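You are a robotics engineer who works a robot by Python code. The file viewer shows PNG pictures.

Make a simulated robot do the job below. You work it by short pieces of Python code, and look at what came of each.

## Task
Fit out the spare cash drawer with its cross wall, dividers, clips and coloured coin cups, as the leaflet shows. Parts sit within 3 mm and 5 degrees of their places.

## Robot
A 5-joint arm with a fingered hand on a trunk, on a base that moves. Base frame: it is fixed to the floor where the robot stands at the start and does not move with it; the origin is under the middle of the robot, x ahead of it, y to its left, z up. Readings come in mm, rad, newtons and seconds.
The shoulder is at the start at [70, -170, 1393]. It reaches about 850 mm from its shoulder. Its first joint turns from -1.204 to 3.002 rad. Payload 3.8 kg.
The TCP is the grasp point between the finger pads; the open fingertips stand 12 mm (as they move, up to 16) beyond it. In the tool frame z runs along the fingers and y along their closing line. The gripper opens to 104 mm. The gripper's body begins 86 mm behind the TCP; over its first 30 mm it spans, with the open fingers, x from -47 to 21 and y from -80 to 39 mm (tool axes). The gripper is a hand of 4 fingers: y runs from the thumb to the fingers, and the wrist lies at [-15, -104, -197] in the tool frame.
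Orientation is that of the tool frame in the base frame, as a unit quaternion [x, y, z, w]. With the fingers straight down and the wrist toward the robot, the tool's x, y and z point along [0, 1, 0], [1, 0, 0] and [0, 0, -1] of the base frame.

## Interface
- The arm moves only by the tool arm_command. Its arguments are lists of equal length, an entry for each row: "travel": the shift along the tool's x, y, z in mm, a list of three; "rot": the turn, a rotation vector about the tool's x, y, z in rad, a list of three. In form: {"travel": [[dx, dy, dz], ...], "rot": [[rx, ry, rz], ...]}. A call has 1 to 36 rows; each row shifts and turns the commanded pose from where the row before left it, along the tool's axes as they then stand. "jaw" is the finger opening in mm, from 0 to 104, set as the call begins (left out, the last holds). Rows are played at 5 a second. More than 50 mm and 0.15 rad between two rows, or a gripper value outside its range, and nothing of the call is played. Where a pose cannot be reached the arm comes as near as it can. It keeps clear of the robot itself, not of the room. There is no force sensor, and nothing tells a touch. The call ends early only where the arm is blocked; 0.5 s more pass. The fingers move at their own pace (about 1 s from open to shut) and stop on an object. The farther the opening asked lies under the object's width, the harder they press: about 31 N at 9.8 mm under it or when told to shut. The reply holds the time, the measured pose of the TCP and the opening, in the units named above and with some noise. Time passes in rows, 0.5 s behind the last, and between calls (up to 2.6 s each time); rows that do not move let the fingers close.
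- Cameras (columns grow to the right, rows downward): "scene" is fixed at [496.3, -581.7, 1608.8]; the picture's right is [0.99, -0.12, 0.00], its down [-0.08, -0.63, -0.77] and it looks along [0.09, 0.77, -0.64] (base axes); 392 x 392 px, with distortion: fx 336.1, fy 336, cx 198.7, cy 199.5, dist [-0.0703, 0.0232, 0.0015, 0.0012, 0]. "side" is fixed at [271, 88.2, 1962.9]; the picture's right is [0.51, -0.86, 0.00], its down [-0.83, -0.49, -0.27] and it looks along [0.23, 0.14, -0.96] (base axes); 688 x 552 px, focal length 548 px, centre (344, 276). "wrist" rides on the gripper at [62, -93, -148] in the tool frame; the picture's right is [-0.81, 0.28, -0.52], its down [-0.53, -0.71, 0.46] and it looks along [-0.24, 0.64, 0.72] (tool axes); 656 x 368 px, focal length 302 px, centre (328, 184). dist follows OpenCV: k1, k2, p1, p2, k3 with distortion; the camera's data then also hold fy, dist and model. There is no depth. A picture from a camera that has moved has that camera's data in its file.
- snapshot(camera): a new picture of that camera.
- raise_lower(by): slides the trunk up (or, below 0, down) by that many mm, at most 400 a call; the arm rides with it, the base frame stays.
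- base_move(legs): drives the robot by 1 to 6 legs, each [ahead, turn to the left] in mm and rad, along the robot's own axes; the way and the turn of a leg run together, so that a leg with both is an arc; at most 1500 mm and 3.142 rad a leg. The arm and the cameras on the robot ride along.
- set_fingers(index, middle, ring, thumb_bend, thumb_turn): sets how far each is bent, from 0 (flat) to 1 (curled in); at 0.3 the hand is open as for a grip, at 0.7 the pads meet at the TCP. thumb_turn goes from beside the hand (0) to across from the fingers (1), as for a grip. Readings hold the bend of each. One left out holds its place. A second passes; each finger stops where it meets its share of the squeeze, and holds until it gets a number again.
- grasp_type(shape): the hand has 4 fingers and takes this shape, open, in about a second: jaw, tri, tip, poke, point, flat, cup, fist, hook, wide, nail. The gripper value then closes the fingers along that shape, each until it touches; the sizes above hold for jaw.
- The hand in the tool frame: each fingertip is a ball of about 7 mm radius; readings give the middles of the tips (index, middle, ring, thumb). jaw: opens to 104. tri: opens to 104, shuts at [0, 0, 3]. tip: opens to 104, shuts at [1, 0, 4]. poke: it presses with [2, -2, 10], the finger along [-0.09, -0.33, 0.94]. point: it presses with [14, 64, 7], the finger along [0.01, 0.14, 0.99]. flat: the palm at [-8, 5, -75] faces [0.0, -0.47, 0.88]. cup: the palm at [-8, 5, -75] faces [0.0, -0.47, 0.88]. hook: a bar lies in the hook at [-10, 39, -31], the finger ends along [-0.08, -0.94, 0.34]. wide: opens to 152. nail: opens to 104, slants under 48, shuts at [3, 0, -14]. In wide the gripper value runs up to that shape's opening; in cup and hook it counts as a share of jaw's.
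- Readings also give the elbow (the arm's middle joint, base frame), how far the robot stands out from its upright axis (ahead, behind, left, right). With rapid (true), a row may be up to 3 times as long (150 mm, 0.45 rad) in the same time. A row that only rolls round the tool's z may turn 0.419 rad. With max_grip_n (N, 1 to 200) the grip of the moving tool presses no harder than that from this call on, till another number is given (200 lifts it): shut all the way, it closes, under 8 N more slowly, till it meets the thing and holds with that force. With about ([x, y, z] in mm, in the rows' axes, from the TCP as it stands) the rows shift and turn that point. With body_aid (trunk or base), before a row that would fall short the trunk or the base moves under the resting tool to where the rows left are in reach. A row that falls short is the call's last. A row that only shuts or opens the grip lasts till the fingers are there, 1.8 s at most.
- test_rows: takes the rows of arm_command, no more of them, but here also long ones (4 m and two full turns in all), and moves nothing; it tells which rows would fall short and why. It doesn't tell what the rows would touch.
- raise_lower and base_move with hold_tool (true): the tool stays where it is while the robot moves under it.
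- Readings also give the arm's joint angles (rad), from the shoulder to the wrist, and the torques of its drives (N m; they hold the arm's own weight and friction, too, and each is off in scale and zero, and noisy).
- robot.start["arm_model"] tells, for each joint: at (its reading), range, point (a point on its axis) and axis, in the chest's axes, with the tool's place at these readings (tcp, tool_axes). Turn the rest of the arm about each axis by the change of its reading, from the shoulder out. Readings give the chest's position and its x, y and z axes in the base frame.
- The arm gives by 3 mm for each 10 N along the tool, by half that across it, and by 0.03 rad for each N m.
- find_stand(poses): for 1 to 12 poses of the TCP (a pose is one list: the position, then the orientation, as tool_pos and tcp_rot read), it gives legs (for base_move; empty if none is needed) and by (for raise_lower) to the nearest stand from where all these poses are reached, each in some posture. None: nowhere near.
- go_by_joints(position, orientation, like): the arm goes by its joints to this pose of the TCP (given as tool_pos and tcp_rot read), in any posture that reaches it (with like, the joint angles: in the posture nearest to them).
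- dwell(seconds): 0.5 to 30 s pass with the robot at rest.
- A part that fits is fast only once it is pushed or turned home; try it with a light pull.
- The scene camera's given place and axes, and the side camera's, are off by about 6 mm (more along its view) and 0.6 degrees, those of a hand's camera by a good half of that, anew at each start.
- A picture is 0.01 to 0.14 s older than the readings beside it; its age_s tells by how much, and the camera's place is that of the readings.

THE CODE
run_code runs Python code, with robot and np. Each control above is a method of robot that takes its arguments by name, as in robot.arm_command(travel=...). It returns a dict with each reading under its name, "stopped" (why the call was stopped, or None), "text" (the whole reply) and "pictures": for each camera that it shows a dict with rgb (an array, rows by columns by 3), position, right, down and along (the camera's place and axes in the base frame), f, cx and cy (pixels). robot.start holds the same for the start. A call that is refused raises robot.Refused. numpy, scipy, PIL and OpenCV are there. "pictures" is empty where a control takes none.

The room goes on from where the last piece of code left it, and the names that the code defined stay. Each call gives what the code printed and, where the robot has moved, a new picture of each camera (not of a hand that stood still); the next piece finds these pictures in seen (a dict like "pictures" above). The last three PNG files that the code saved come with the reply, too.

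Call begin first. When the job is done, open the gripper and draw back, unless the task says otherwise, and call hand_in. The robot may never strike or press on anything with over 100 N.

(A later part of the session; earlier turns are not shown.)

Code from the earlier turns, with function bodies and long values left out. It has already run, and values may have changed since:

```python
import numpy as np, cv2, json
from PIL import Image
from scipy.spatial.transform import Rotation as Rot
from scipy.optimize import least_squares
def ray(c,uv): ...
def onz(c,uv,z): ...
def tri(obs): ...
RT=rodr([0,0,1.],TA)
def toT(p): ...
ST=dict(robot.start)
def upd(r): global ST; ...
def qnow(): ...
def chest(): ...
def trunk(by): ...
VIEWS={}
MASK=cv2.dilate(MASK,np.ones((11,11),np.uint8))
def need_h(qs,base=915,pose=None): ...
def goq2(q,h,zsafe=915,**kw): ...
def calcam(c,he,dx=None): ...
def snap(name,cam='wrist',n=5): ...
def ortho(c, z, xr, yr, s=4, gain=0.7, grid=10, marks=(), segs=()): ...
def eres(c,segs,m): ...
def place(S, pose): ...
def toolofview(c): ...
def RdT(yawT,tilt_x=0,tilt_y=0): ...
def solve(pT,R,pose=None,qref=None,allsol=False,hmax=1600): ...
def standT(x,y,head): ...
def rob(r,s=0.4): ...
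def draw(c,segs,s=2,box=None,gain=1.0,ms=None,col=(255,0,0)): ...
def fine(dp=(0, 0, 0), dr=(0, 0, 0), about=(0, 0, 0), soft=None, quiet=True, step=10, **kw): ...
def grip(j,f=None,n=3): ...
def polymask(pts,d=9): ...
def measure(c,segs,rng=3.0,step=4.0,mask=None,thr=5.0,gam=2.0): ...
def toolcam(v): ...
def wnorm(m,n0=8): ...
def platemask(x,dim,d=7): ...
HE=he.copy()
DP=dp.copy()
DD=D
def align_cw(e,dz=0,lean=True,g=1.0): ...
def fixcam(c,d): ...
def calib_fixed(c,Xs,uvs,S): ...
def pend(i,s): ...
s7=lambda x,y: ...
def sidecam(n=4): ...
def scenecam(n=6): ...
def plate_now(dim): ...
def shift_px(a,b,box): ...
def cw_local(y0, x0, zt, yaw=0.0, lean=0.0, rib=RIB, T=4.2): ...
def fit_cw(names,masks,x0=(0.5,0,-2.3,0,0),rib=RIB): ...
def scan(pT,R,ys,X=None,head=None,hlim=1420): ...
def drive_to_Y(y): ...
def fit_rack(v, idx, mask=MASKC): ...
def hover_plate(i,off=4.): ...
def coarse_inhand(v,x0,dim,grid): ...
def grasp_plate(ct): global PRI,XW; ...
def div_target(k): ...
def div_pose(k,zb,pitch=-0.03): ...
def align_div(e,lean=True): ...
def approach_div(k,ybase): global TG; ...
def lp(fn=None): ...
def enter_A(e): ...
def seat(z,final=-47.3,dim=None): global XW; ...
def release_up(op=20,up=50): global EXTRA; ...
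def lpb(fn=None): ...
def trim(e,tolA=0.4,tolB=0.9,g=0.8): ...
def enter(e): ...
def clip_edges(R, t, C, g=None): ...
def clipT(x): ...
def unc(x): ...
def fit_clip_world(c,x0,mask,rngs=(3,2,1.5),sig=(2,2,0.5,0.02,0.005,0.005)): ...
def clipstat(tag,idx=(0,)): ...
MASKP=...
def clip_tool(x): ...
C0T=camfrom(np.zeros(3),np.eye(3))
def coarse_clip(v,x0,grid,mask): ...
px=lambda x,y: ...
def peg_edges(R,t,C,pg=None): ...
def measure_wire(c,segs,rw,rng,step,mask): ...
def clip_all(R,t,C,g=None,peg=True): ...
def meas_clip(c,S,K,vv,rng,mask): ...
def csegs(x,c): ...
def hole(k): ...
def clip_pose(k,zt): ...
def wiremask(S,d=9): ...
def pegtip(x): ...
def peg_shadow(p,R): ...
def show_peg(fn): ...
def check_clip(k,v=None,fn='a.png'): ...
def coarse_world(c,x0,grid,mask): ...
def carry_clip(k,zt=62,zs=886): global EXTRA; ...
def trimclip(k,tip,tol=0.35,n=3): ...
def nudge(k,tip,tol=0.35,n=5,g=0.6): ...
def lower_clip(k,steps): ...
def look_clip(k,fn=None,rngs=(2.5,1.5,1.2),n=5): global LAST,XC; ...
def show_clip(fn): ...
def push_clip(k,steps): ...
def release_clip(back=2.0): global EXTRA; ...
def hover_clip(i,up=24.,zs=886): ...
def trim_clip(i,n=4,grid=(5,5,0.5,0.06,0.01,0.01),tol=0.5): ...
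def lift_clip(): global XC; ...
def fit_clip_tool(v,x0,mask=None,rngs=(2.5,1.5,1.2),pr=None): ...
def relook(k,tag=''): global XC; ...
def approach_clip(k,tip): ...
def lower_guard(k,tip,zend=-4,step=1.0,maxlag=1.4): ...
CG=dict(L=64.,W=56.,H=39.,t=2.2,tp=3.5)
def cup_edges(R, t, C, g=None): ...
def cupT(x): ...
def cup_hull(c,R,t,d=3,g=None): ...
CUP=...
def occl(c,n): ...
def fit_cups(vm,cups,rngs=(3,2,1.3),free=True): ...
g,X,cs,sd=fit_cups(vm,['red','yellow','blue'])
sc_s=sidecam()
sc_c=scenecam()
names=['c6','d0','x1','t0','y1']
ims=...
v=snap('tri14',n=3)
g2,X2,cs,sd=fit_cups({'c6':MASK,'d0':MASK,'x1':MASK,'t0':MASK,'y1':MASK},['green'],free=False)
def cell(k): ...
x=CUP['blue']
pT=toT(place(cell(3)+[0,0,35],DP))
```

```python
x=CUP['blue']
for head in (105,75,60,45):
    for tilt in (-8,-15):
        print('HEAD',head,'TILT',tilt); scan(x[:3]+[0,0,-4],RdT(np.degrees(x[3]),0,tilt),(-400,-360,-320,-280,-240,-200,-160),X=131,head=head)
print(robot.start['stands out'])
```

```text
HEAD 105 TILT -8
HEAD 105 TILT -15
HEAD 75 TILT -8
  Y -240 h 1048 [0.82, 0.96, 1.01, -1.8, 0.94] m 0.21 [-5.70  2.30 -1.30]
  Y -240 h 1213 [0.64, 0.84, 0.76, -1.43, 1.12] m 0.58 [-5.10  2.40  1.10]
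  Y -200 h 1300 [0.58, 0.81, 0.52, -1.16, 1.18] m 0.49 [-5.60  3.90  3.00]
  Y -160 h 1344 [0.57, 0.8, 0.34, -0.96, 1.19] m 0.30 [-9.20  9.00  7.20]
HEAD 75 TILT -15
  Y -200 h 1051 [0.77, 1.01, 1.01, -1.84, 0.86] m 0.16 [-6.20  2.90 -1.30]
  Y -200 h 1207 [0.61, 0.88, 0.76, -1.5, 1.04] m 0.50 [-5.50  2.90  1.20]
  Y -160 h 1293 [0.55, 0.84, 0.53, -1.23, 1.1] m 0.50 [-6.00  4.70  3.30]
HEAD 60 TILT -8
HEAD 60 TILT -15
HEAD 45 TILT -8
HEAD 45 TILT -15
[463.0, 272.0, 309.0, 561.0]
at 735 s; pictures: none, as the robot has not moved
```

```python
def floor_at(XT,r,base):
    x,y=XT[:,0],XT[:,1]; z=np.full(len(x),float(base))
    m=(y-r<-65)&(y+r>-540)&(x+r>760); z=np.where(m,np.maximum(z,np.minimum(1095,840+(x+r-779)*1.69)),z)
    m=(y+r>40)&(y-r<245)&(x+r>840); z=np.where(m,np.maximum(z,908),z)
    m=(y+r>560)&(x+r>600); z=np.where(m,np.maximum(z,1090),z)
    m=(x+r>1040); z=np.where(m,9999,z)
    return z
MASK3=MASKP|polymask([(317,224),(320,205),(333,183),(350,157),(400,118),(420,100),(460,100),(460,260),(400,292),(360,297),(335,285),(313,272),(313,252),(335,246),(340,236)],7)
TC=-10.; GCC=np.array([0.3,-0.3,3.7]); GDC=9.
RCU0=RdT(0,0,TC).T@RT
def fit_cup_world(c,x0,mask,rngs=(3,2,1.3),sig=(3,3,0.5,0.05,0.004,0.004)):
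    x=x0.copy()
    for rng in rngs:
        S,K,V=cup_edges(*cupT(x),c['position']); m=wnorm(measure(c,S[V],rng,3,mask),5)
        x=least_squares(lambda x:np.r_[rob(eres(c,cup_edges(*cupT(x),c['position'])[0][V],m),0.3*rng)*m[:,7],(x-x0)/sig],x,x_scale=[1,1,1,.01,.01,.01]).x
    return x,S[V],m
def trim_cup(n,its=4,tol=0.7,fn='a.png'):
    for it in range(its):
        v=snap('g',n=3); c=calcam(v,HE); p,R=toolofview(v); x,S,m=fit_cup_world(c,CUP[n],MASK3|occl(c,n))
        dp=x[:3]-[0,0,GDC]-toT(p+R@GCC); dr=toT(Rot.from_matrix(RdT(np.degrees(x[3]),0,TC)@R.T).as_rotvec())
        print(n,x[:3],np.degrees(x[3:]),len(m),'err',dp,1000*dr)
        if np.abs(dp[:2]).max()<tol and np.abs(dr).max()<0.012 or it==its-1: break
        g=0.9 if np.abs(dp[:2]).max()>2 else 0.55
        fine((g*dp[0],g*dp[1],0),dr*(np.abs(dr).max()>0.01),about=GCC)
    box=(200,150,420,368); Image.fromarray(np.hstack([draw(c,[],3,box),draw(c,S,3,box,ms=m,col=(255,0,255))])).save(fn)
    return dp,x
def hover_cup(n,qref,up=40.,zs=860):
    x=CUP[n]; R=RdT(np.degrees(x[3]),0,TC); pT=x[:3]+[0,0,up-GDC]-toT(R@GCC)
    q,h=solve(pT,R,qref=np.array(qref)); print(q,h); goq2(q,h,zsafe=zs); upd(robot.dwell(seconds=0.5))
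    return trim_cup(n)
grip(10,None,n=4)
print([round(need_h([qnow()],886,standT(131,y,90.15))) for y in (-250,-300,-340,-380)],chest()[0][2])
drive_to_Y(-375); dp,xc=hover_cup('red',[0.1,0.68,1.1,-1.3,1.4],zs=884)
```

```text
opening 10.8 [[9.3, 12.0, 4.3], [-9.4, 12.1, 4.3], [-24.2, -6.9, -55.3], [0.4, -13.0, 3.5]]
[1352, 1352, 1352, 1352] 1423.8
[ 0.08  0.66  1.06 -1.26  1.43] 1448.797148988728
tcpT [714.88 -31.08 876.80] yawT -0.64 zaxis [  -3 -171 -985] open 11.3 chestT [ 131.35 -373.87 1452.40] headT 90.14 q [0.08, 0.66, 1.051, -1.26, 1.426]
red [713.87 -31.46 839.19] [-0.91  0.06 -0.04] 176 err [ -0.60   0.22 -42.69] [-1.27 -2.41 -6.72]
at 742 s; pictures: scene, wrist, side, a.png
```

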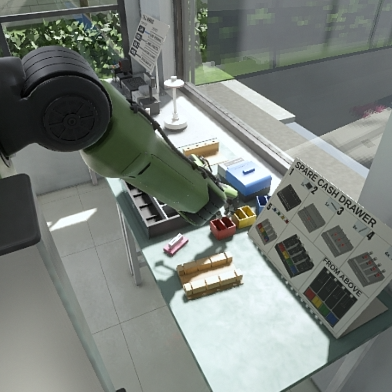

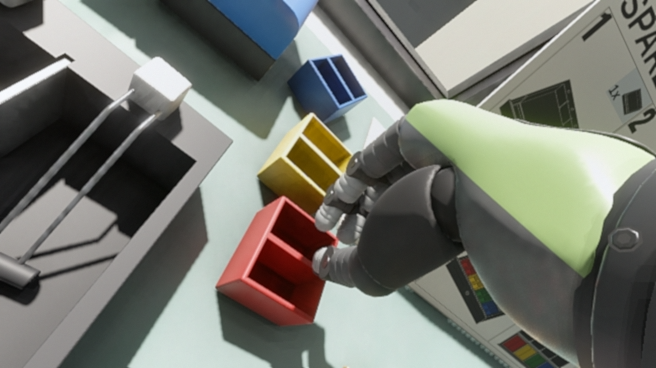

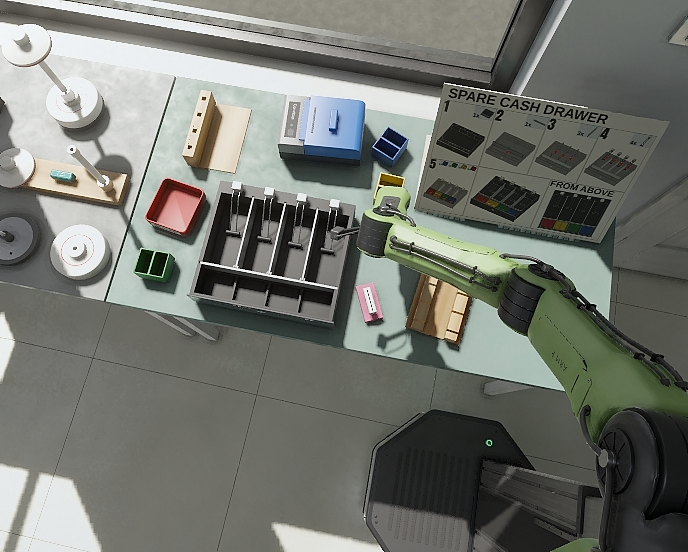

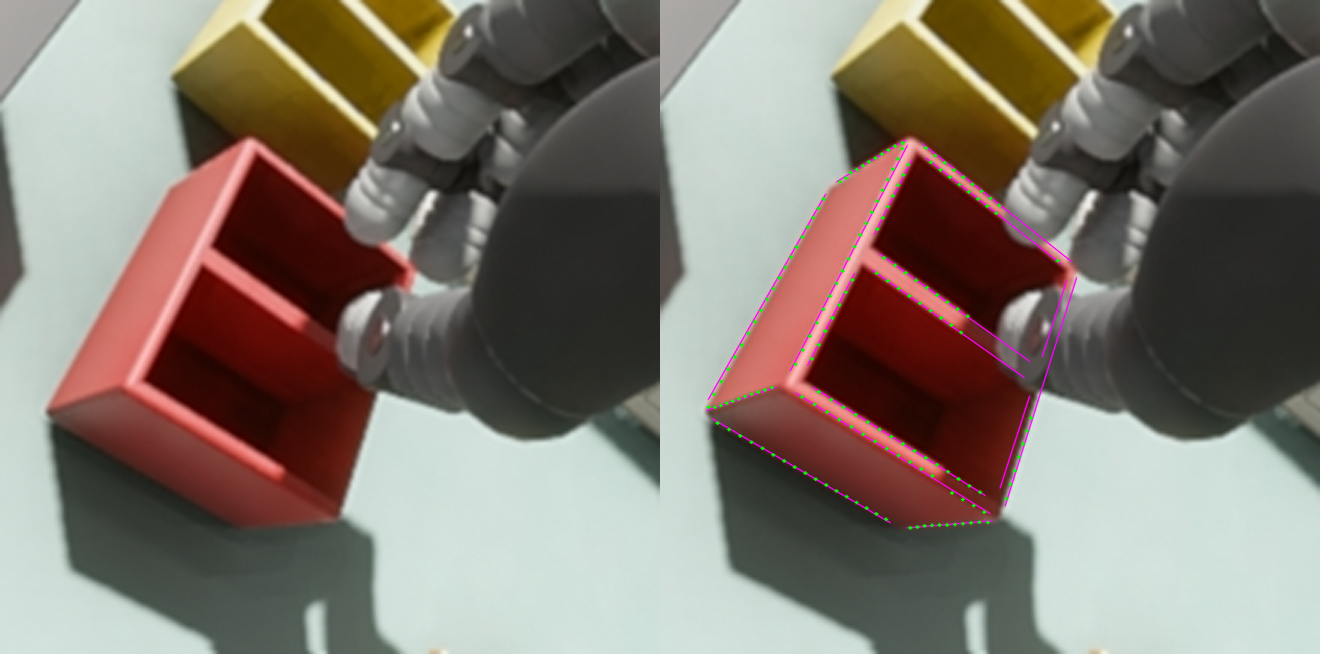

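```python
def cupstat(n,tag):
    v=snap('g',n=3); c=calcam(v,HE); p,R=toolofview(v); x,S,m=fit_cup_world(c,CUP[n],MASK3,rngs=(4,2.5,1.5),sig=(3,3,1.5,0.05,0.03,0.03))
    print(tag,x[:3],np.degrees(x[3:]),'gc rel',toT(p+R@GCC)-x[:3],ST['fingertips'],ST['joint torques'][:5]); box=(225,165,405,345)
    return np.hstack([draw(c,[],4,box),draw(c,S,4,box,col=(255,0,255))])
trunk(dp[2]+21); dp,xc=trim_cup('red',3); CUP['red'][[0,1,3]]=xc[[0,1,3]]
trunk(-11); im0=cupstat('red','half'); trunk(dp[2]+11); im1=cupstat('red','down'); Image.fromarray(np.vstack([im0,im1])).save('a.png')
```

```text
red [713.50 -32.33 839.34] [-1.02  0.03 -0.03] 160 err [  0.24   0.17 -22.17] [-0.61 -1.12 -7.47]
half [713.02 -31.66 840.02] [-0.98 -0.07 -0.01] gc rel [ 0.18  0.11  2.22] [[9.3, 12.0, 4.3], [-9.4, 12.1, 4.3], [-24.2, -6.9, -55.3], [0.4, -13.0, 3.5]] [6.15, 11.73, 0.44, 2.91, -0.12]
down [716.68 -31.70 838.64] [-0.53  0.03  0.01] gc rel [-4.01  0.05 -7.80] [[9.3, 12.0, 4.3], [-8.9, 11.8, 3.5], [-24.2, -6.9, -55.3], [0.4, -13.0, 3.5]] [5.39, 10.49, 0.12, 2.49, -0.12]
at 744 s; pictures: scene, wrist, side, a.png
```

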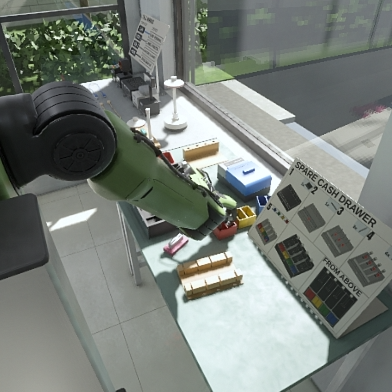

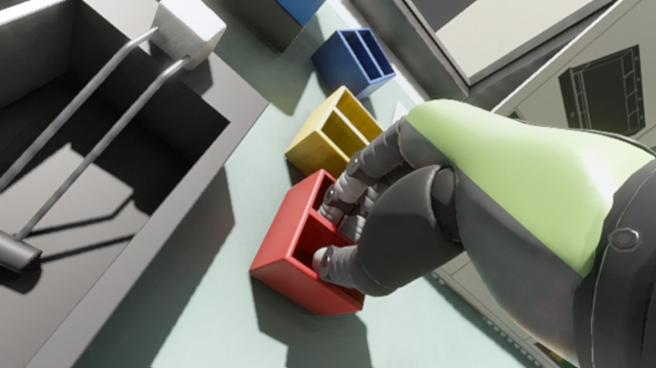

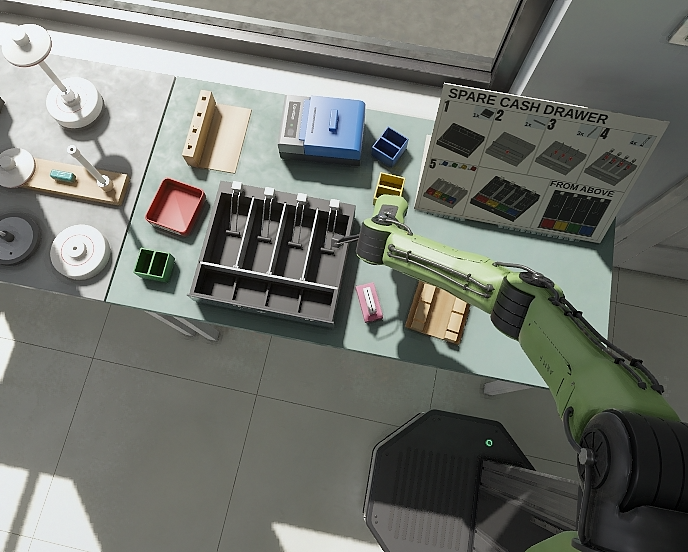

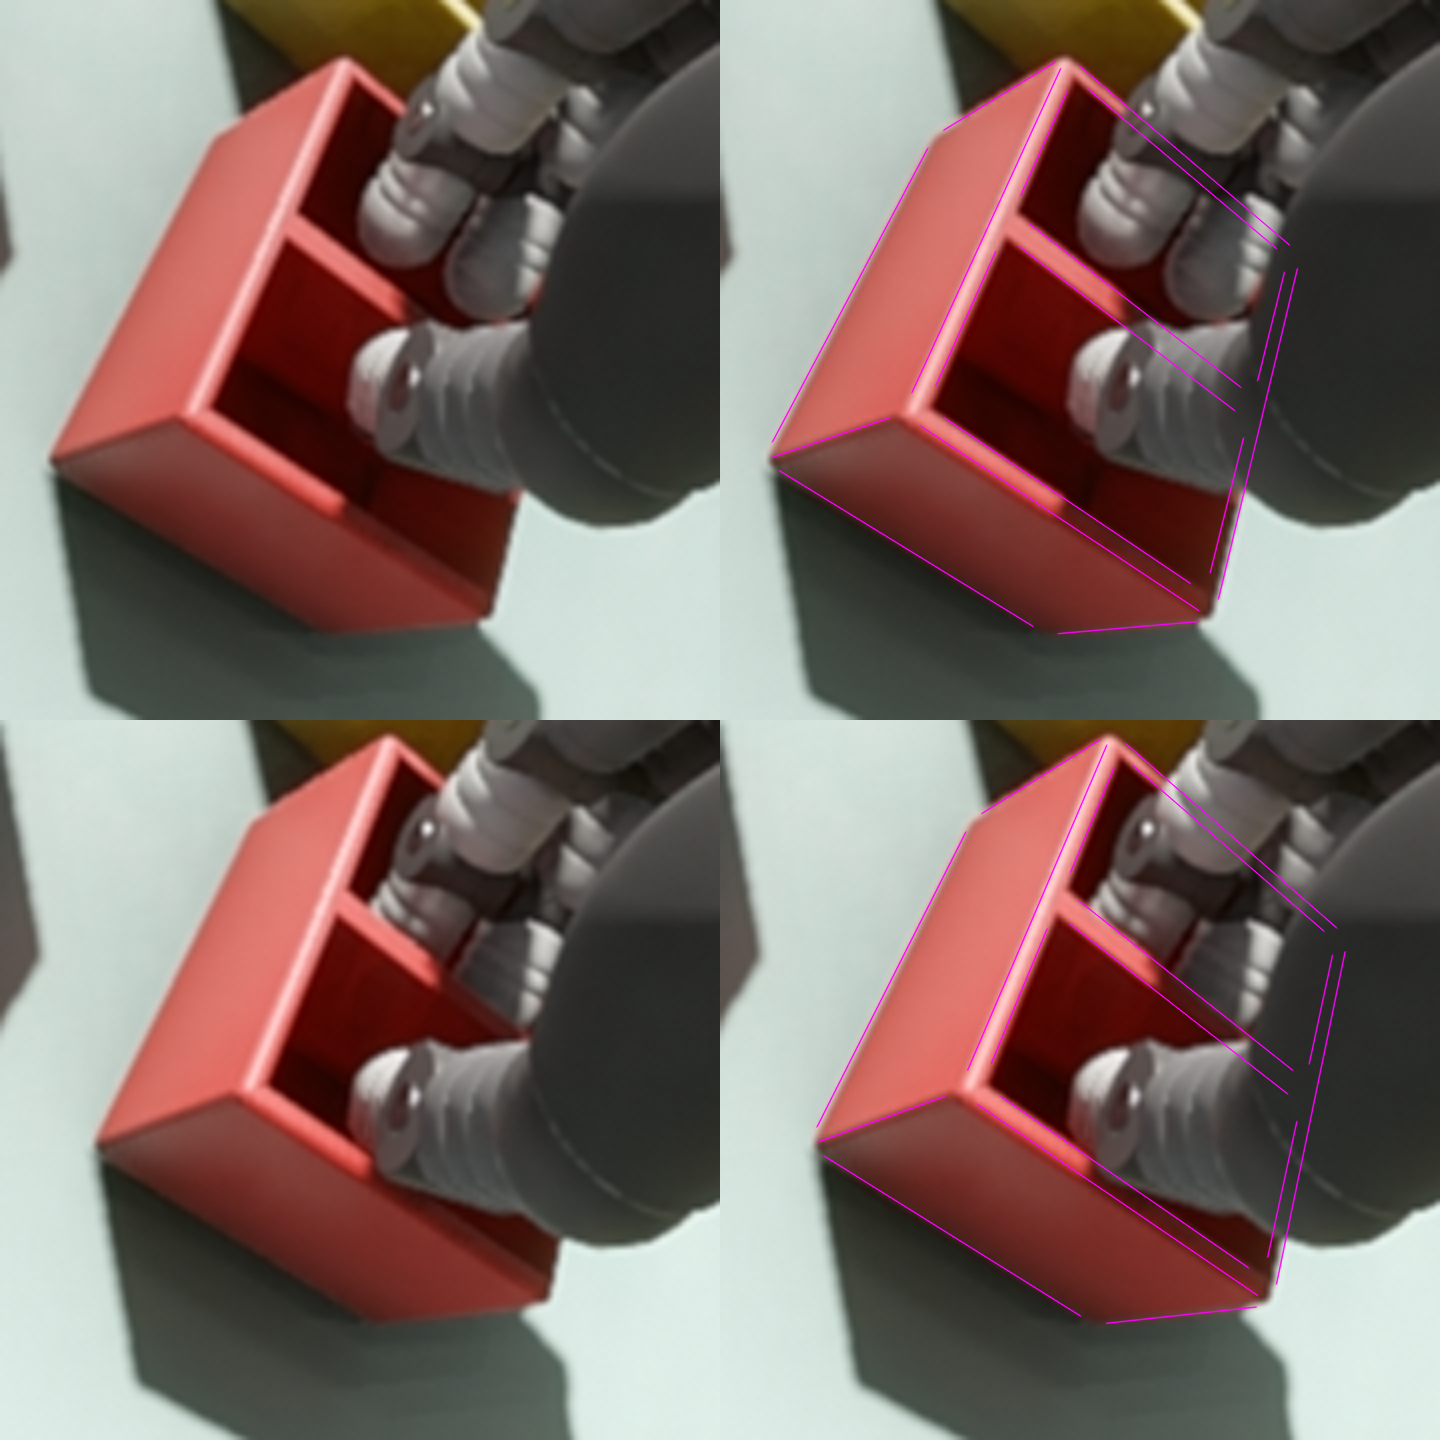

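```python
GDC=5.2
CUP['red'][0]+=3.4
trunk(4.5); dp,xc=trim_cup('red',4,tol=0.8); CUP['red'][[0,1,3]]=xc[[0,1,3]]
if abs(dp[2])>0.6: trunk(dp[2])
im0=cupstat('red','down'); grip(0,6,n=6); im1=cupstat('red','shut'); Image.fromarray(np.vstack([im0,im1])).save('a.png')
```

```text
red [718.58 -33.00 839.86] [-0.29 -0.00  0.00] 128 err [ 4.24 -0.19 -0.40] [ 0.58  2.83  3.06]
red [719.21 -31.58 839.34] [-0.04 -0.00 -0.00] 134 err [ 2.72 -0.73 -0.16] [-2.16 -0.80  9.99]
red [719.85 -33.73 839.64] [ 0.52 -0.04  0.03] 76 err [-0.09 -1.13 -1.16] [-1.10  1.27 19.13]
red [719.38 -33.12 839.72] [-1.99  0.04 -0.08] 56 err [ 0.20  1.09 -0.74] [ -1.67  -1.65 -43.03]
down [722.74 -33.78 839.95] [ 0.59  0.04 -0.03] gc rel [-3.21 -0.58 -5.10] [[9.3, 12.0, 4.3], [-9.4, 11.9, 4.2], [-24.2, -6.9, -55.3], [0.4, -13.0, 3.5]] [6.89, 11.17, 0.19, 2.99, -0.07]
opening 0.0 [[8.0, 5.8, 3.6], [-8.6, 5.5, 4.0], [-25.1, -7.1, -62.6], [0.3, -9.6, 3.2]]
shut [718.78 -34.16 840.11] [-4.09  0.05  0.52] gc rel [ 0.76 -0.14 -5.36] [[8.0, 5.8, 3.6], [-8.6, 5.5, 4.0], [-25.1, -7.1, -62.6], [0.3, -9.6, 3.2]] [6.42, 11.83, 0.2, 3.33, -0.08]
at 751 s; pictures: scene, wrist, side, a.png
```

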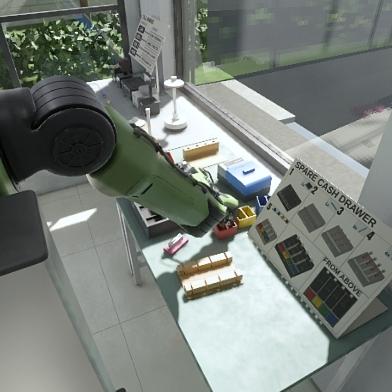

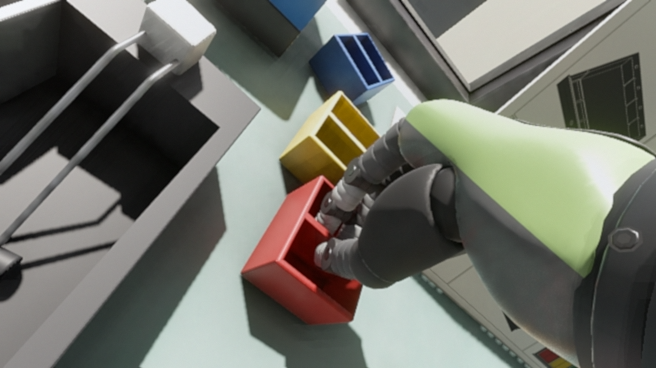

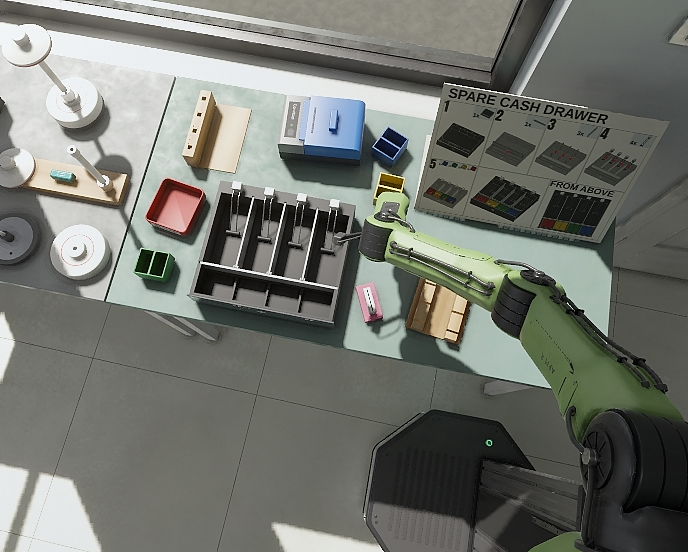

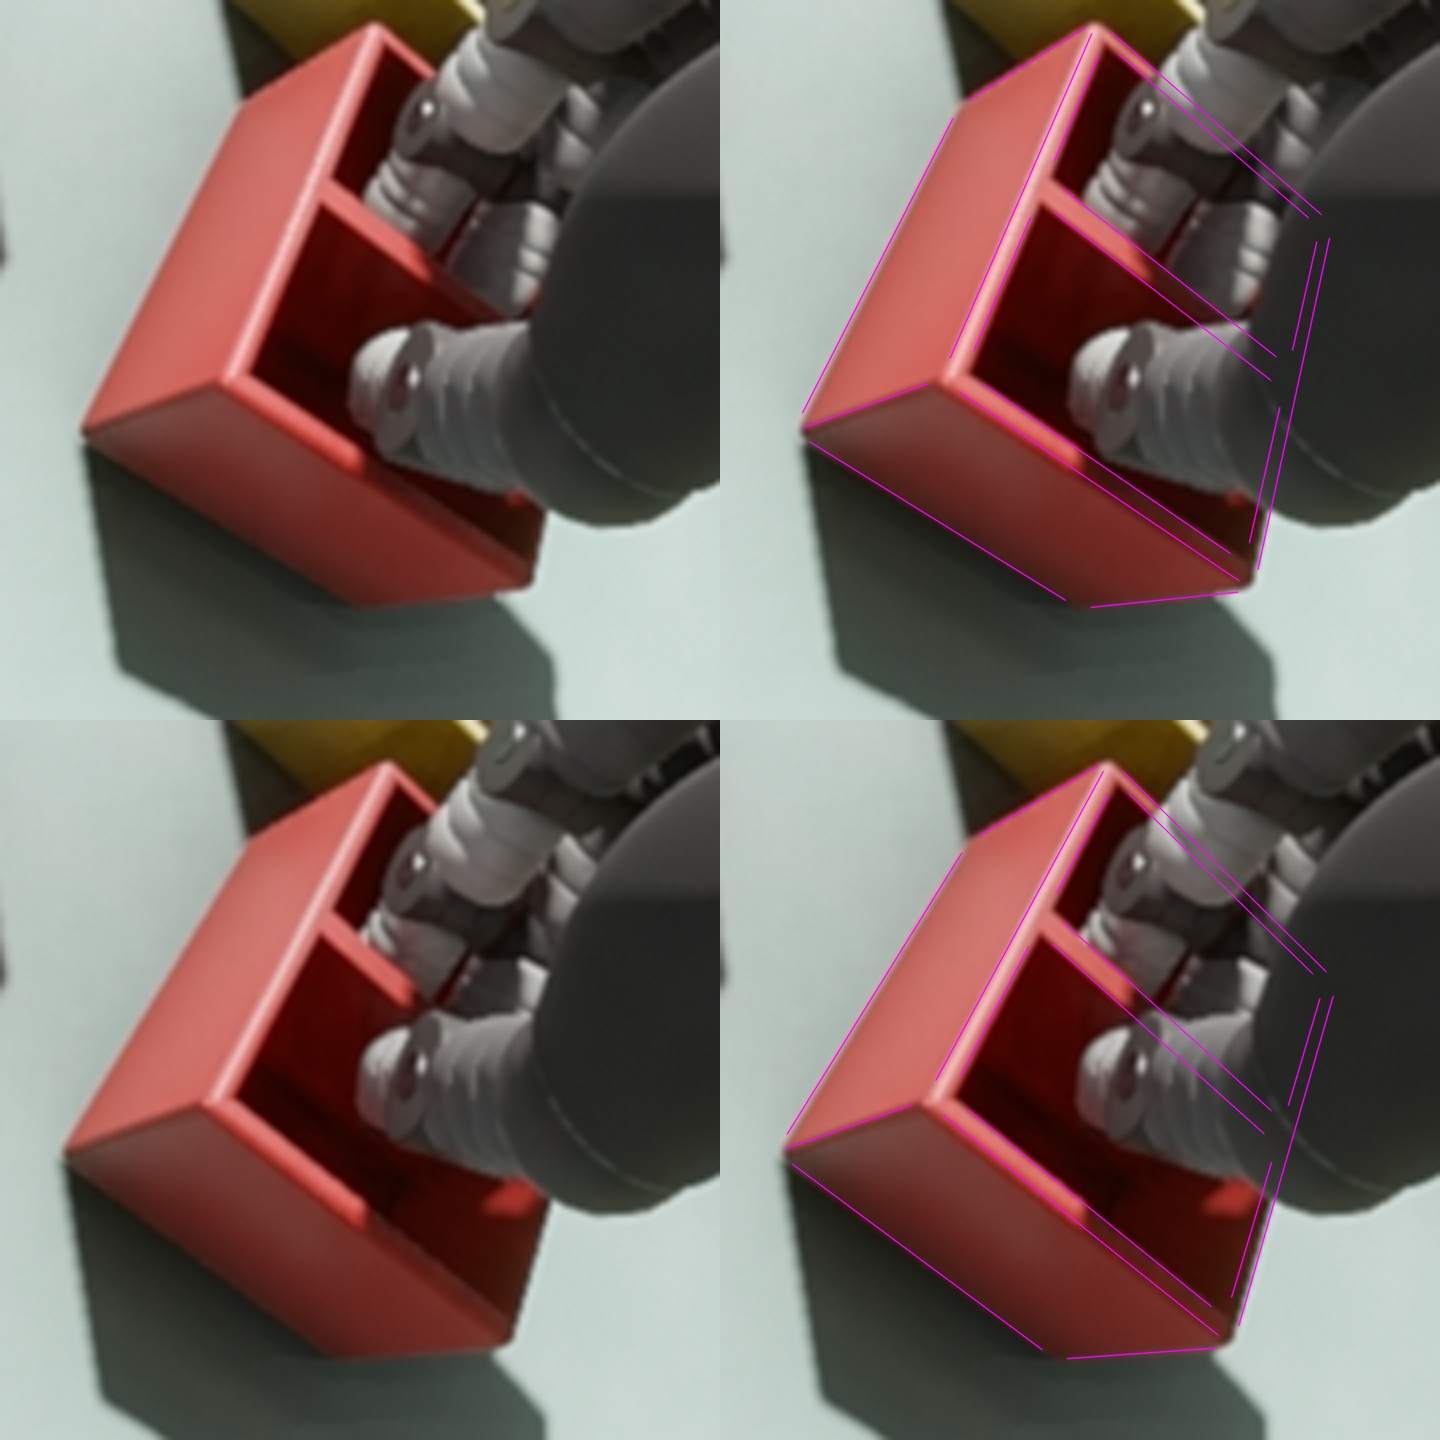

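```python
def onx(uv,x):
    o,d=ray(C0T,np.array(uv,float)); return o+d*(x-o[0])/d[0]
f=lambda u,v:(225+u/4,165+(v%720)/4)
for nm,uv,x in (('idx DIP open',f(422,118),16),('idx DIP shut',f(405,875),15),('idx PIP shut',f(518,748),17),('thumb IP shut',f(410,1078),8),('thumb IP open',f(402,385),8)): print(nm,onx(uv,x),onx(uv,x+1))
print(ST['bend'],ST['fingertips'])
b=ST['bend']; print(ST['text'])
```

```text
idx DIP open [16.00 22.03 -8.01] [ 17.00  19.65 -10.79]
idx DIP shut [15.00 17.50 -3.87] [16.00 15.26 -6.68]
idx PIP shut [ 17.00  22.41 -34.35] [ 18.00  19.98 -36.63]
thumb IP shut [  8.00 -17.79 -13.40] [  9.00 -19.13 -15.69]
thumb IP open [  8.00 -21.85 -13.62] [  9.00 -23.12 -15.91]
[0.7, 0.7, 1.0, 0.69, 1.0] [[8.0, 5.8, 3.6], [-8.6, 5.5, 4.0], [-25.1, -7.1, -62.6], [0.3, -9.6, 3.2]]
t: 751.0
tool_pos: [688.1, 215.0, 838.5]
tcp_rot: [0.567, 0.819, -0.05, 0.071]
opening: 0.0
shape: tri
bend: [0.7, 0.7, 1.0, 0.69, 1.0]
fingertips: [[8.0, 5.8, 3.6], [-8.6, 5.5, 4.0], [-25.1, -7.1, -62.6], [0.3, -9.6, 3.2]]
joint angles: [0.082, 0.661, 0.0, 1.025, 0.0, -1.223, 1.41]
joint torques: [6.42, 11.83, 0.2, 3.33, -0.08, 0.01, 0.04]
elbow: [564.5, -63.1, 1153.9]
joints allow a turn about the tool's z of: [0.0, 0.0]
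trunk travel left (down, up): [-869.0, 71.0]
robot x, y, heading: [249.8, -305.3, 1.926]
stands out: [447.0, 272.0, 309.0, 635.0]
chest position: [251.9, -306.9, 1416.3]
chest axes: [[-0.3443, 0.9389, 0.0], [-0.9389, -0.3443, 0.0003], [0.0002, 0.0001, 1.0]]
at 751 s; pictures: none, as the robot has not moved
```

```python
CUP['red'][[0,1,3]]=[718.8,-34.2,np.radians(-4.1)]
upd(robot.set_fingers(thumb_bend=0.65)); print(ST['bend'],ST['fingertips']); im0=cupstat('red','thumb off')
trunk(4); im1=cupstat('red','up4'); trunk(5); im2=cupstat('red','up9'); Image.fromarray(np.vstack([im0,im1,im2])[::1,::1]).resize((960,1440)).save('a.png')
```

```text
[0.7, 0.7, 1.0, 0.65, 1.0] [[9.1, 6.9, 3.8], [-9.2, 4.4, 4.3], [-25.0, -5.9, -63.5], [-0.9, -16.1, 2.6]]
thumb off [717.14 -33.49 839.91] [-5.50  0.04  0.09] gc rel [ 2.47 -0.80 -5.12] [[9.1, 6.9, 3.8], [-9.2, 4.4, 4.3], [-25.0, -5.9, -63.5], [-0.9, -16.1, 2.6]] [7.05, 11.45, 0.32, 3.03, -0.12]
up4 [716.68 -32.74 839.55] [-5.42  0.03  0.04] gc rel [ 2.69 -0.71 -1.28] [[9.1, 6.9, 3.8], [-9.2, 4.4, 4.3], [-25.0, -5.9, -63.5], [0.8, -15.0, 3.4]] [6.78, 11.46, 0.25, 3.47, -0.11]
up9 [716.29 -32.64 839.41] [-5.43  0.12  0.04] gc rel [ 2.82 -0.76  3.37] [[9.1, 6.9, 3.8], [-9.2, 4.4, 4.3], [-25.0, -5.9, -63.5], [0.8, -15.0, 3.4]] [6.76, 11.66, 0.28, 3.6, -0.12]
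at 754 s; pictures: scene, wrist, side, a.png
```

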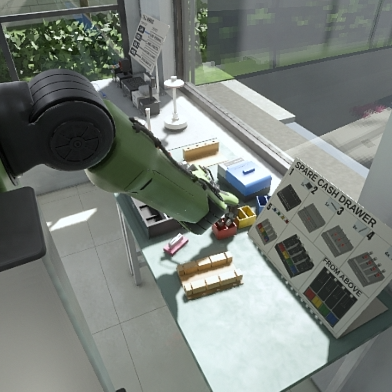

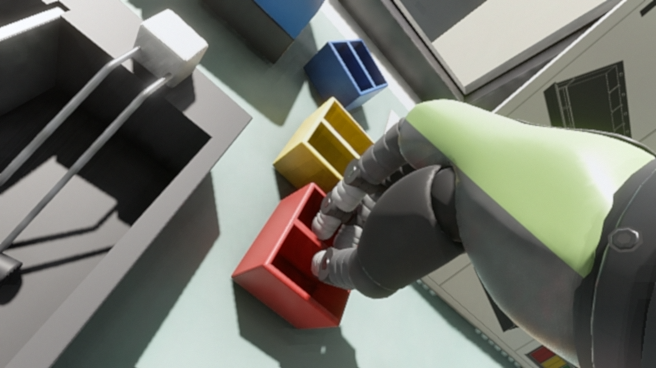

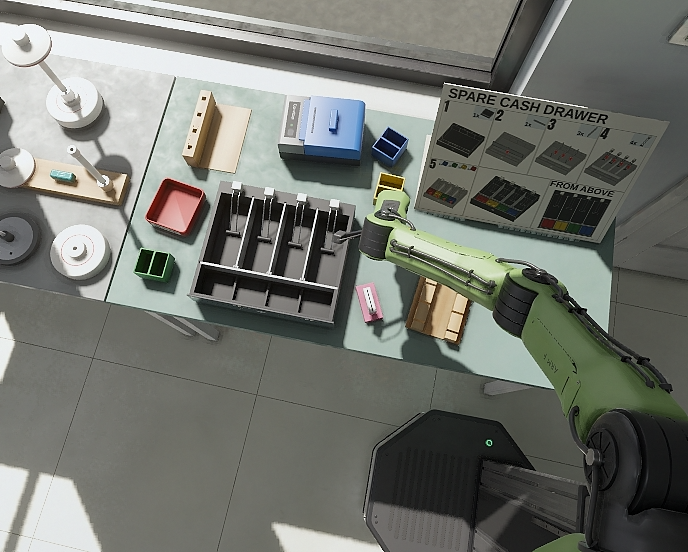

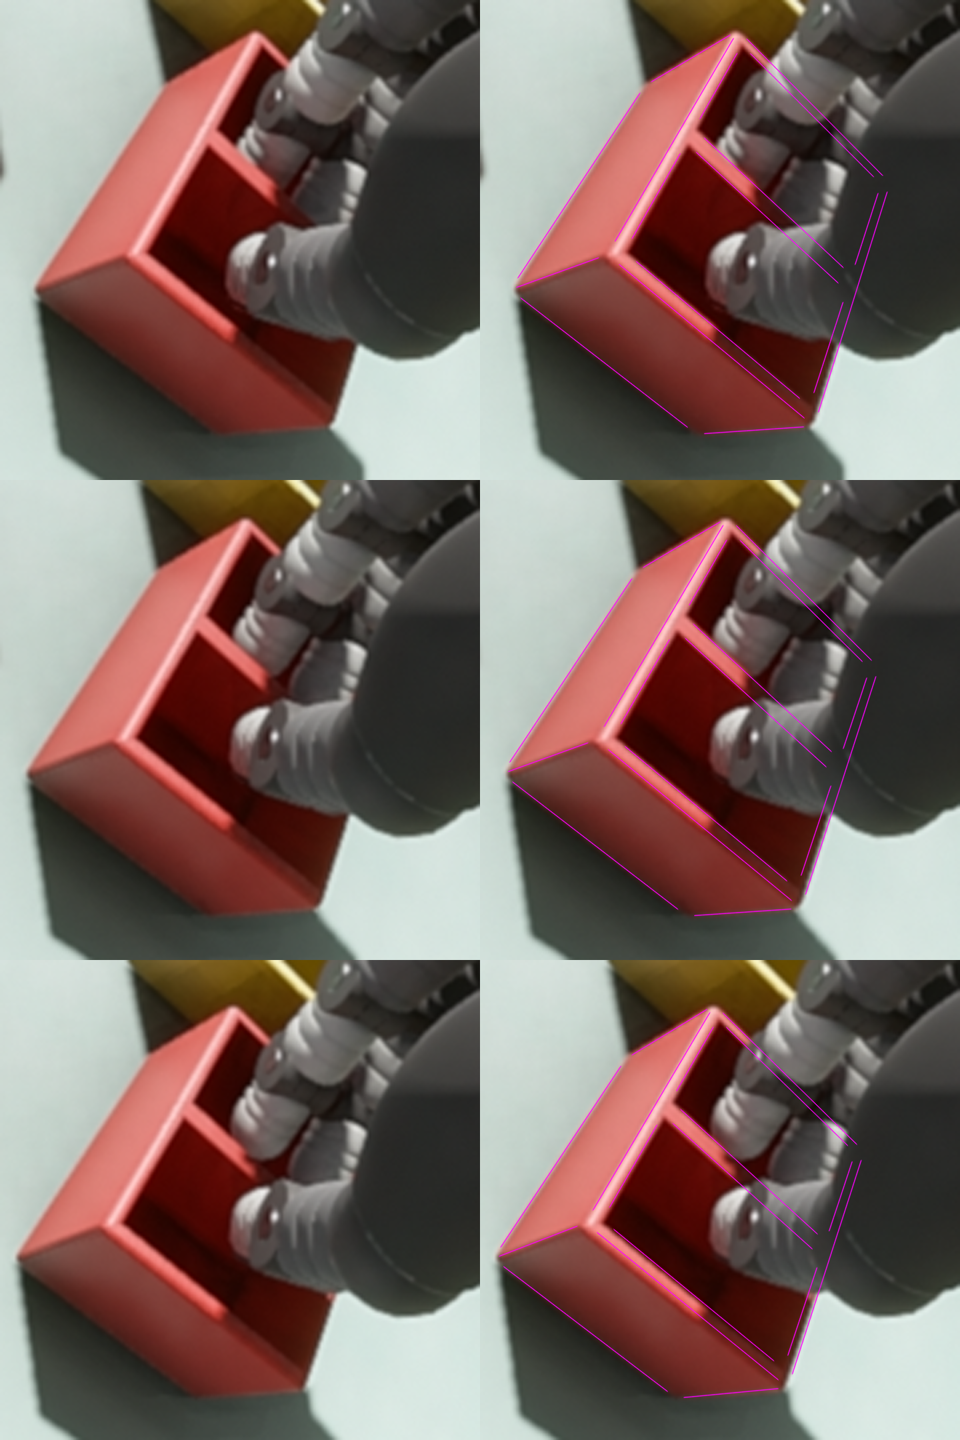

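```python
GCC=np.array([0.3,2.4,3.7])   # the partition's place for the open hand
trunk(14); grip(10,6,n=5)
CUP['red'][[0,1,3]]=[716.5,-32.7,np.radians(-5.4)]
dp,xc=trim_cup('red',5,tol=0.6); CUP['red'][[0,1,3]]=xc[[0,1,3]]
trunk(dp[2]+6); im0=cupstat('red','half'); trunk(-6); im1=cupstat('red','down'); grip(0,7,n=6); im2=cupstat('red','shut')
Image.fromarray(np.vstack([im0,im1,im2])).resize((960,1440)).save('a.png')
```

```text
opening 9.2 [[10.1, 12.2, 3.9], [-8.7, 11.9, 3.3], [-24.8, -6.5, -55.2], [-0.2, -13.4, 3.1]]
red [716.70 -32.60 839.59] [-5.40  0.04  0.00] 163 err [ -5.27   0.87 -22.58] [  -2.42   -0.46 -103.38]
red [716.73 -31.70 839.22] [-5.46  0.07 -0.05] 159 err [ -0.57  -0.09 -22.12] [ 2.46 -1.95 -3.98]
half [717.38 -32.57 840.25] [-5.55 -0.02  0.04] gc rel [ 0.14  0.02  1.09] [[10.1, 12.2, 3.9], [-8.7, 11.9, 3.3], [-24.8, -6.5, -55.2], [-0.2, -13.4, 3.1]] [6.93, 11.07, 0.17, 3.01, -0.12]
down [717.29 -32.55 839.74] [-5.28 -0.10 -0.12] gc rel [-0.24  0.17 -4.65] [[10.1, 12.2, 3.9], [-8.7, 11.9, 3.3], [-24.8, -6.5, -55.2], [-0.2, -13.4, 3.1]] [7.32, 11.92, -0.11, 3.17, -0.08]
opening 0.1 [[8.9, 6.3, 4.1], [-8.5, 6.9, 3.7], [-25.8, -6.8, -62.2], [0.1, -7.7, 3.2]]
shut [714.40 -32.31 839.64] [-3.73 -0.04 -0.01] gc rel [ 2.54 -0.40 -4.55] [[8.9, 6.3, 4.1], [-8.5, 6.9, 3.7], [-25.8, -6.8, -62.2], [0.1, -7.7, 3.2]] [7.06, 11.7, 0.22, 3.34, -0.11]
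at 761 s; pictures: scene, wrist, side, a.png
```

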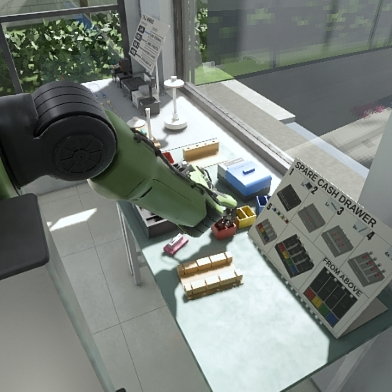

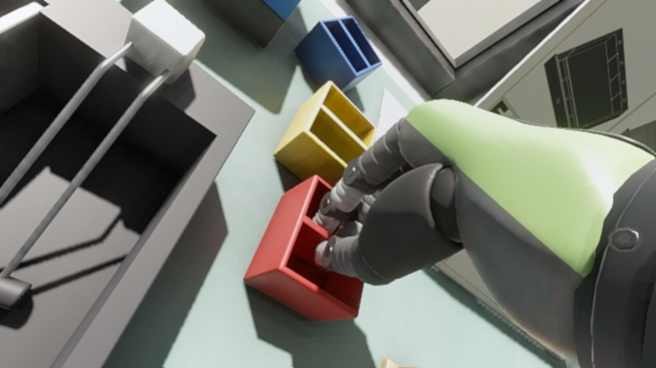

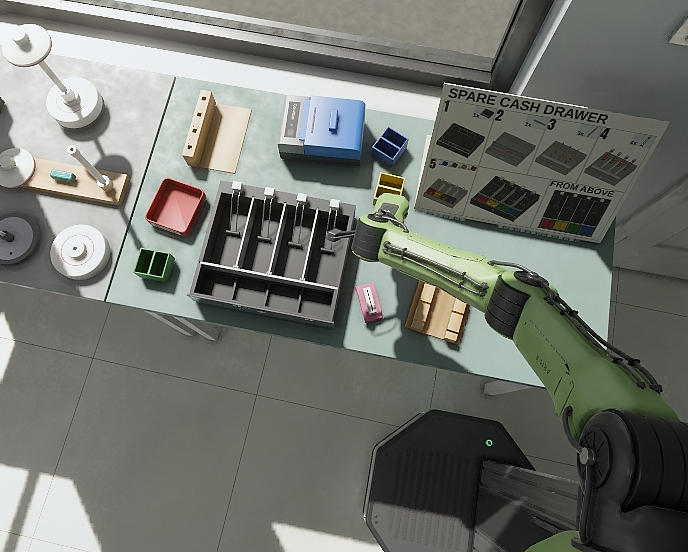

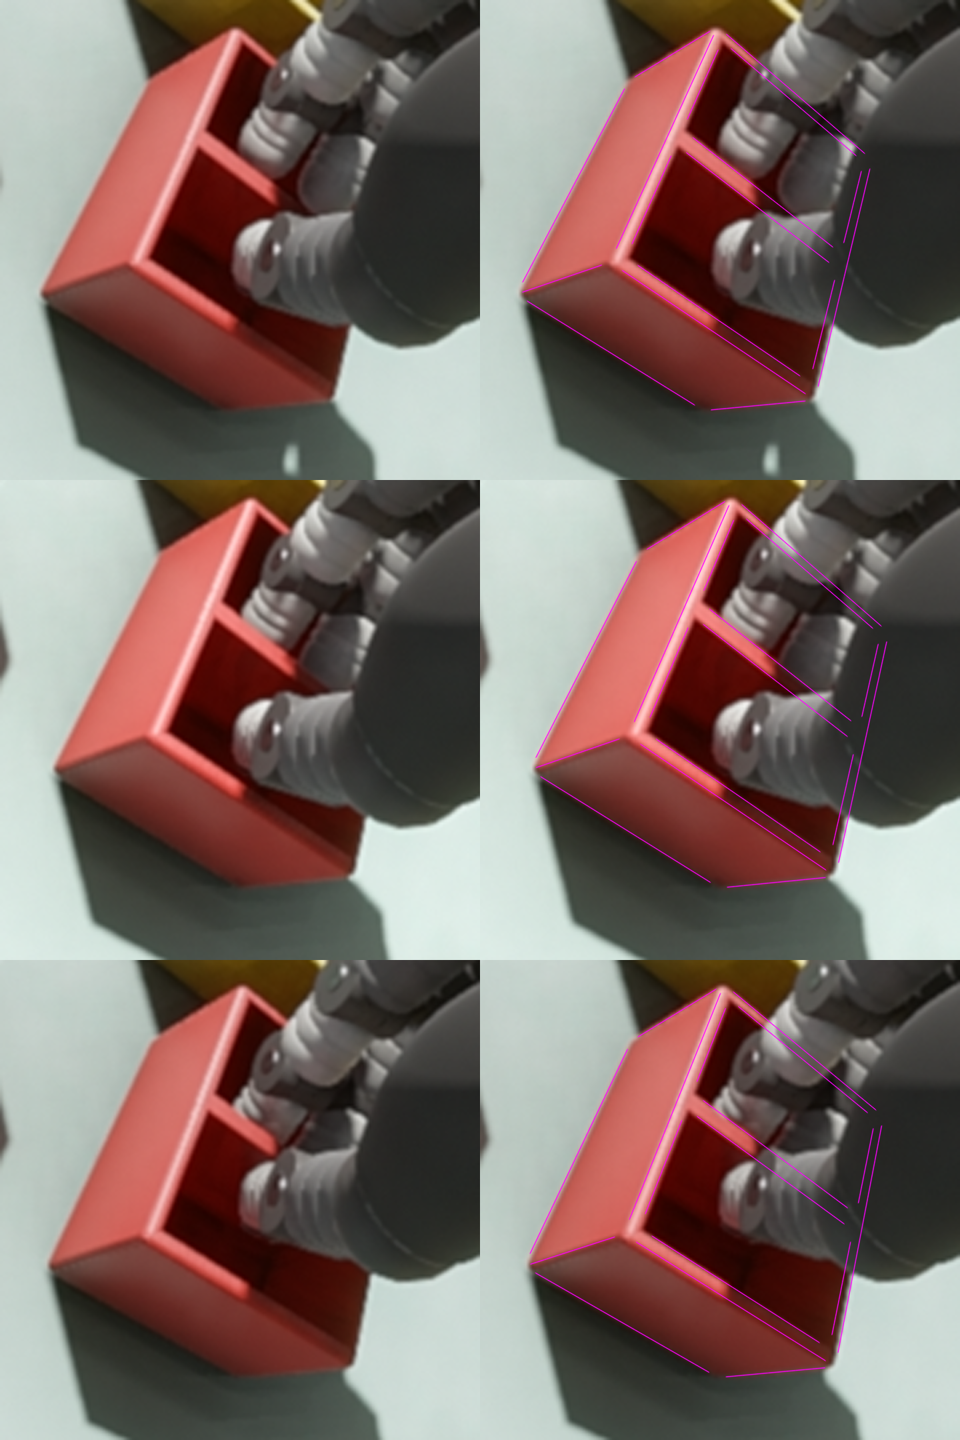

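```python
def cup_tool(x): return Rot.from_rotvec(RCU0@x[3:6]).as_matrix()@RCU0,x[:3]
def fit_cup_tool(v,x0,rngs=(3,2,1.3),mask=None):
    c=toolcam(v); x=x0.copy(); mask=MASK3 if mask is None else mask
    for rng in rngs:
        S,K,V=cup_edges(*cup_tool(x),c['position']); m=wnorm(measure(c,S[V],rng,3,mask),5)
        s=least_squares(lambda x:np.r_[rob(eres(c,cup_edges(*cup_tool(x),c['position'])[0][V],m),0.3*rng)*m[:,7],(x-x0)/[3,3,3,.15,.15,.15]],x,x_scale=[1,1,1,.02,.02,.02]); x=s.x
    return x,cup_edges(*cup_tool(x),c['position'])[0][V],m,np.sqrt(np.diag(np.linalg.pinv(s.jac.T@s.jac)))
XU0=np.r_[np.array([0.3,-0.3,3.7])+RCU0@[0,0,4.8],0,0,0]
def lift_cup(steps=(3,5,10,20)):
    global XU
    XU=XU0.copy(); ims=[]; box=(225,165,405,345)
    for d in (0,)+tuple(steps):
        trunk(d); v=snap('l',n=3); XU,S,m,sd=fit_cup_tool(v,XU,(5,3,2,1.3)); print(d,XU[:3],np.degrees(XU[3:]),len(m),ST['opening'],ST['fingertips'][0],ST['fingertips'][1],ST['fingertips'][3])
        ims.append(draw(toolcam(v),S,3,box,col=(255,0,255)))
    print('sd',sd[:3],np.degrees(sd[3:]))
    Image.fromarray(np.hstack([ims[0],ims[-2],ims[-1]])).save('a.png')
lift_cup()
```

```text
0 [-0.33 -0.19 -0.84] [ 0.12 -0.08  1.52] 145 0.1 [8.9, 6.3, 4.1] [-8.5, 6.9, 3.7] [0.1, -7.7, 3.2]
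3 [-0.49  0.09 -0.89] [ 0.44  1.61  0.74] 145 0.1 [9.3, 7.4, 3.3] [-8.5, 6.9, 3.7] [0.1, -7.7, 3.2]
5 [-0.34  0.24 -1.22] [ 0.35  3.99 -0.15] 140 0.4 [9.3, 7.4, 3.3] [-8.5, 6.9, 3.7] [0.1, -7.7, 3.2]
10 [-0.35  0.26 -1.17] [ 0.42  4.05 -0.14] 140 0.4 [9.3, 7.4, 3.3] [-8.5, 6.9, 3.7] [0.1, -7.7, 3.2]
20 [-0.41  0.17 -1.06] [-0.19  3.48 -0.60] 142 0.5 [9.3, 7.4, 3.3] [-9.0, 7.4, 3.2] [0.1, -7.7, 3.2]
sd [ 0.15  0.22  0.43] [ 0.29  0.28  0.18]
at 764 s; pictures: scene, wrist, side, a.png
```

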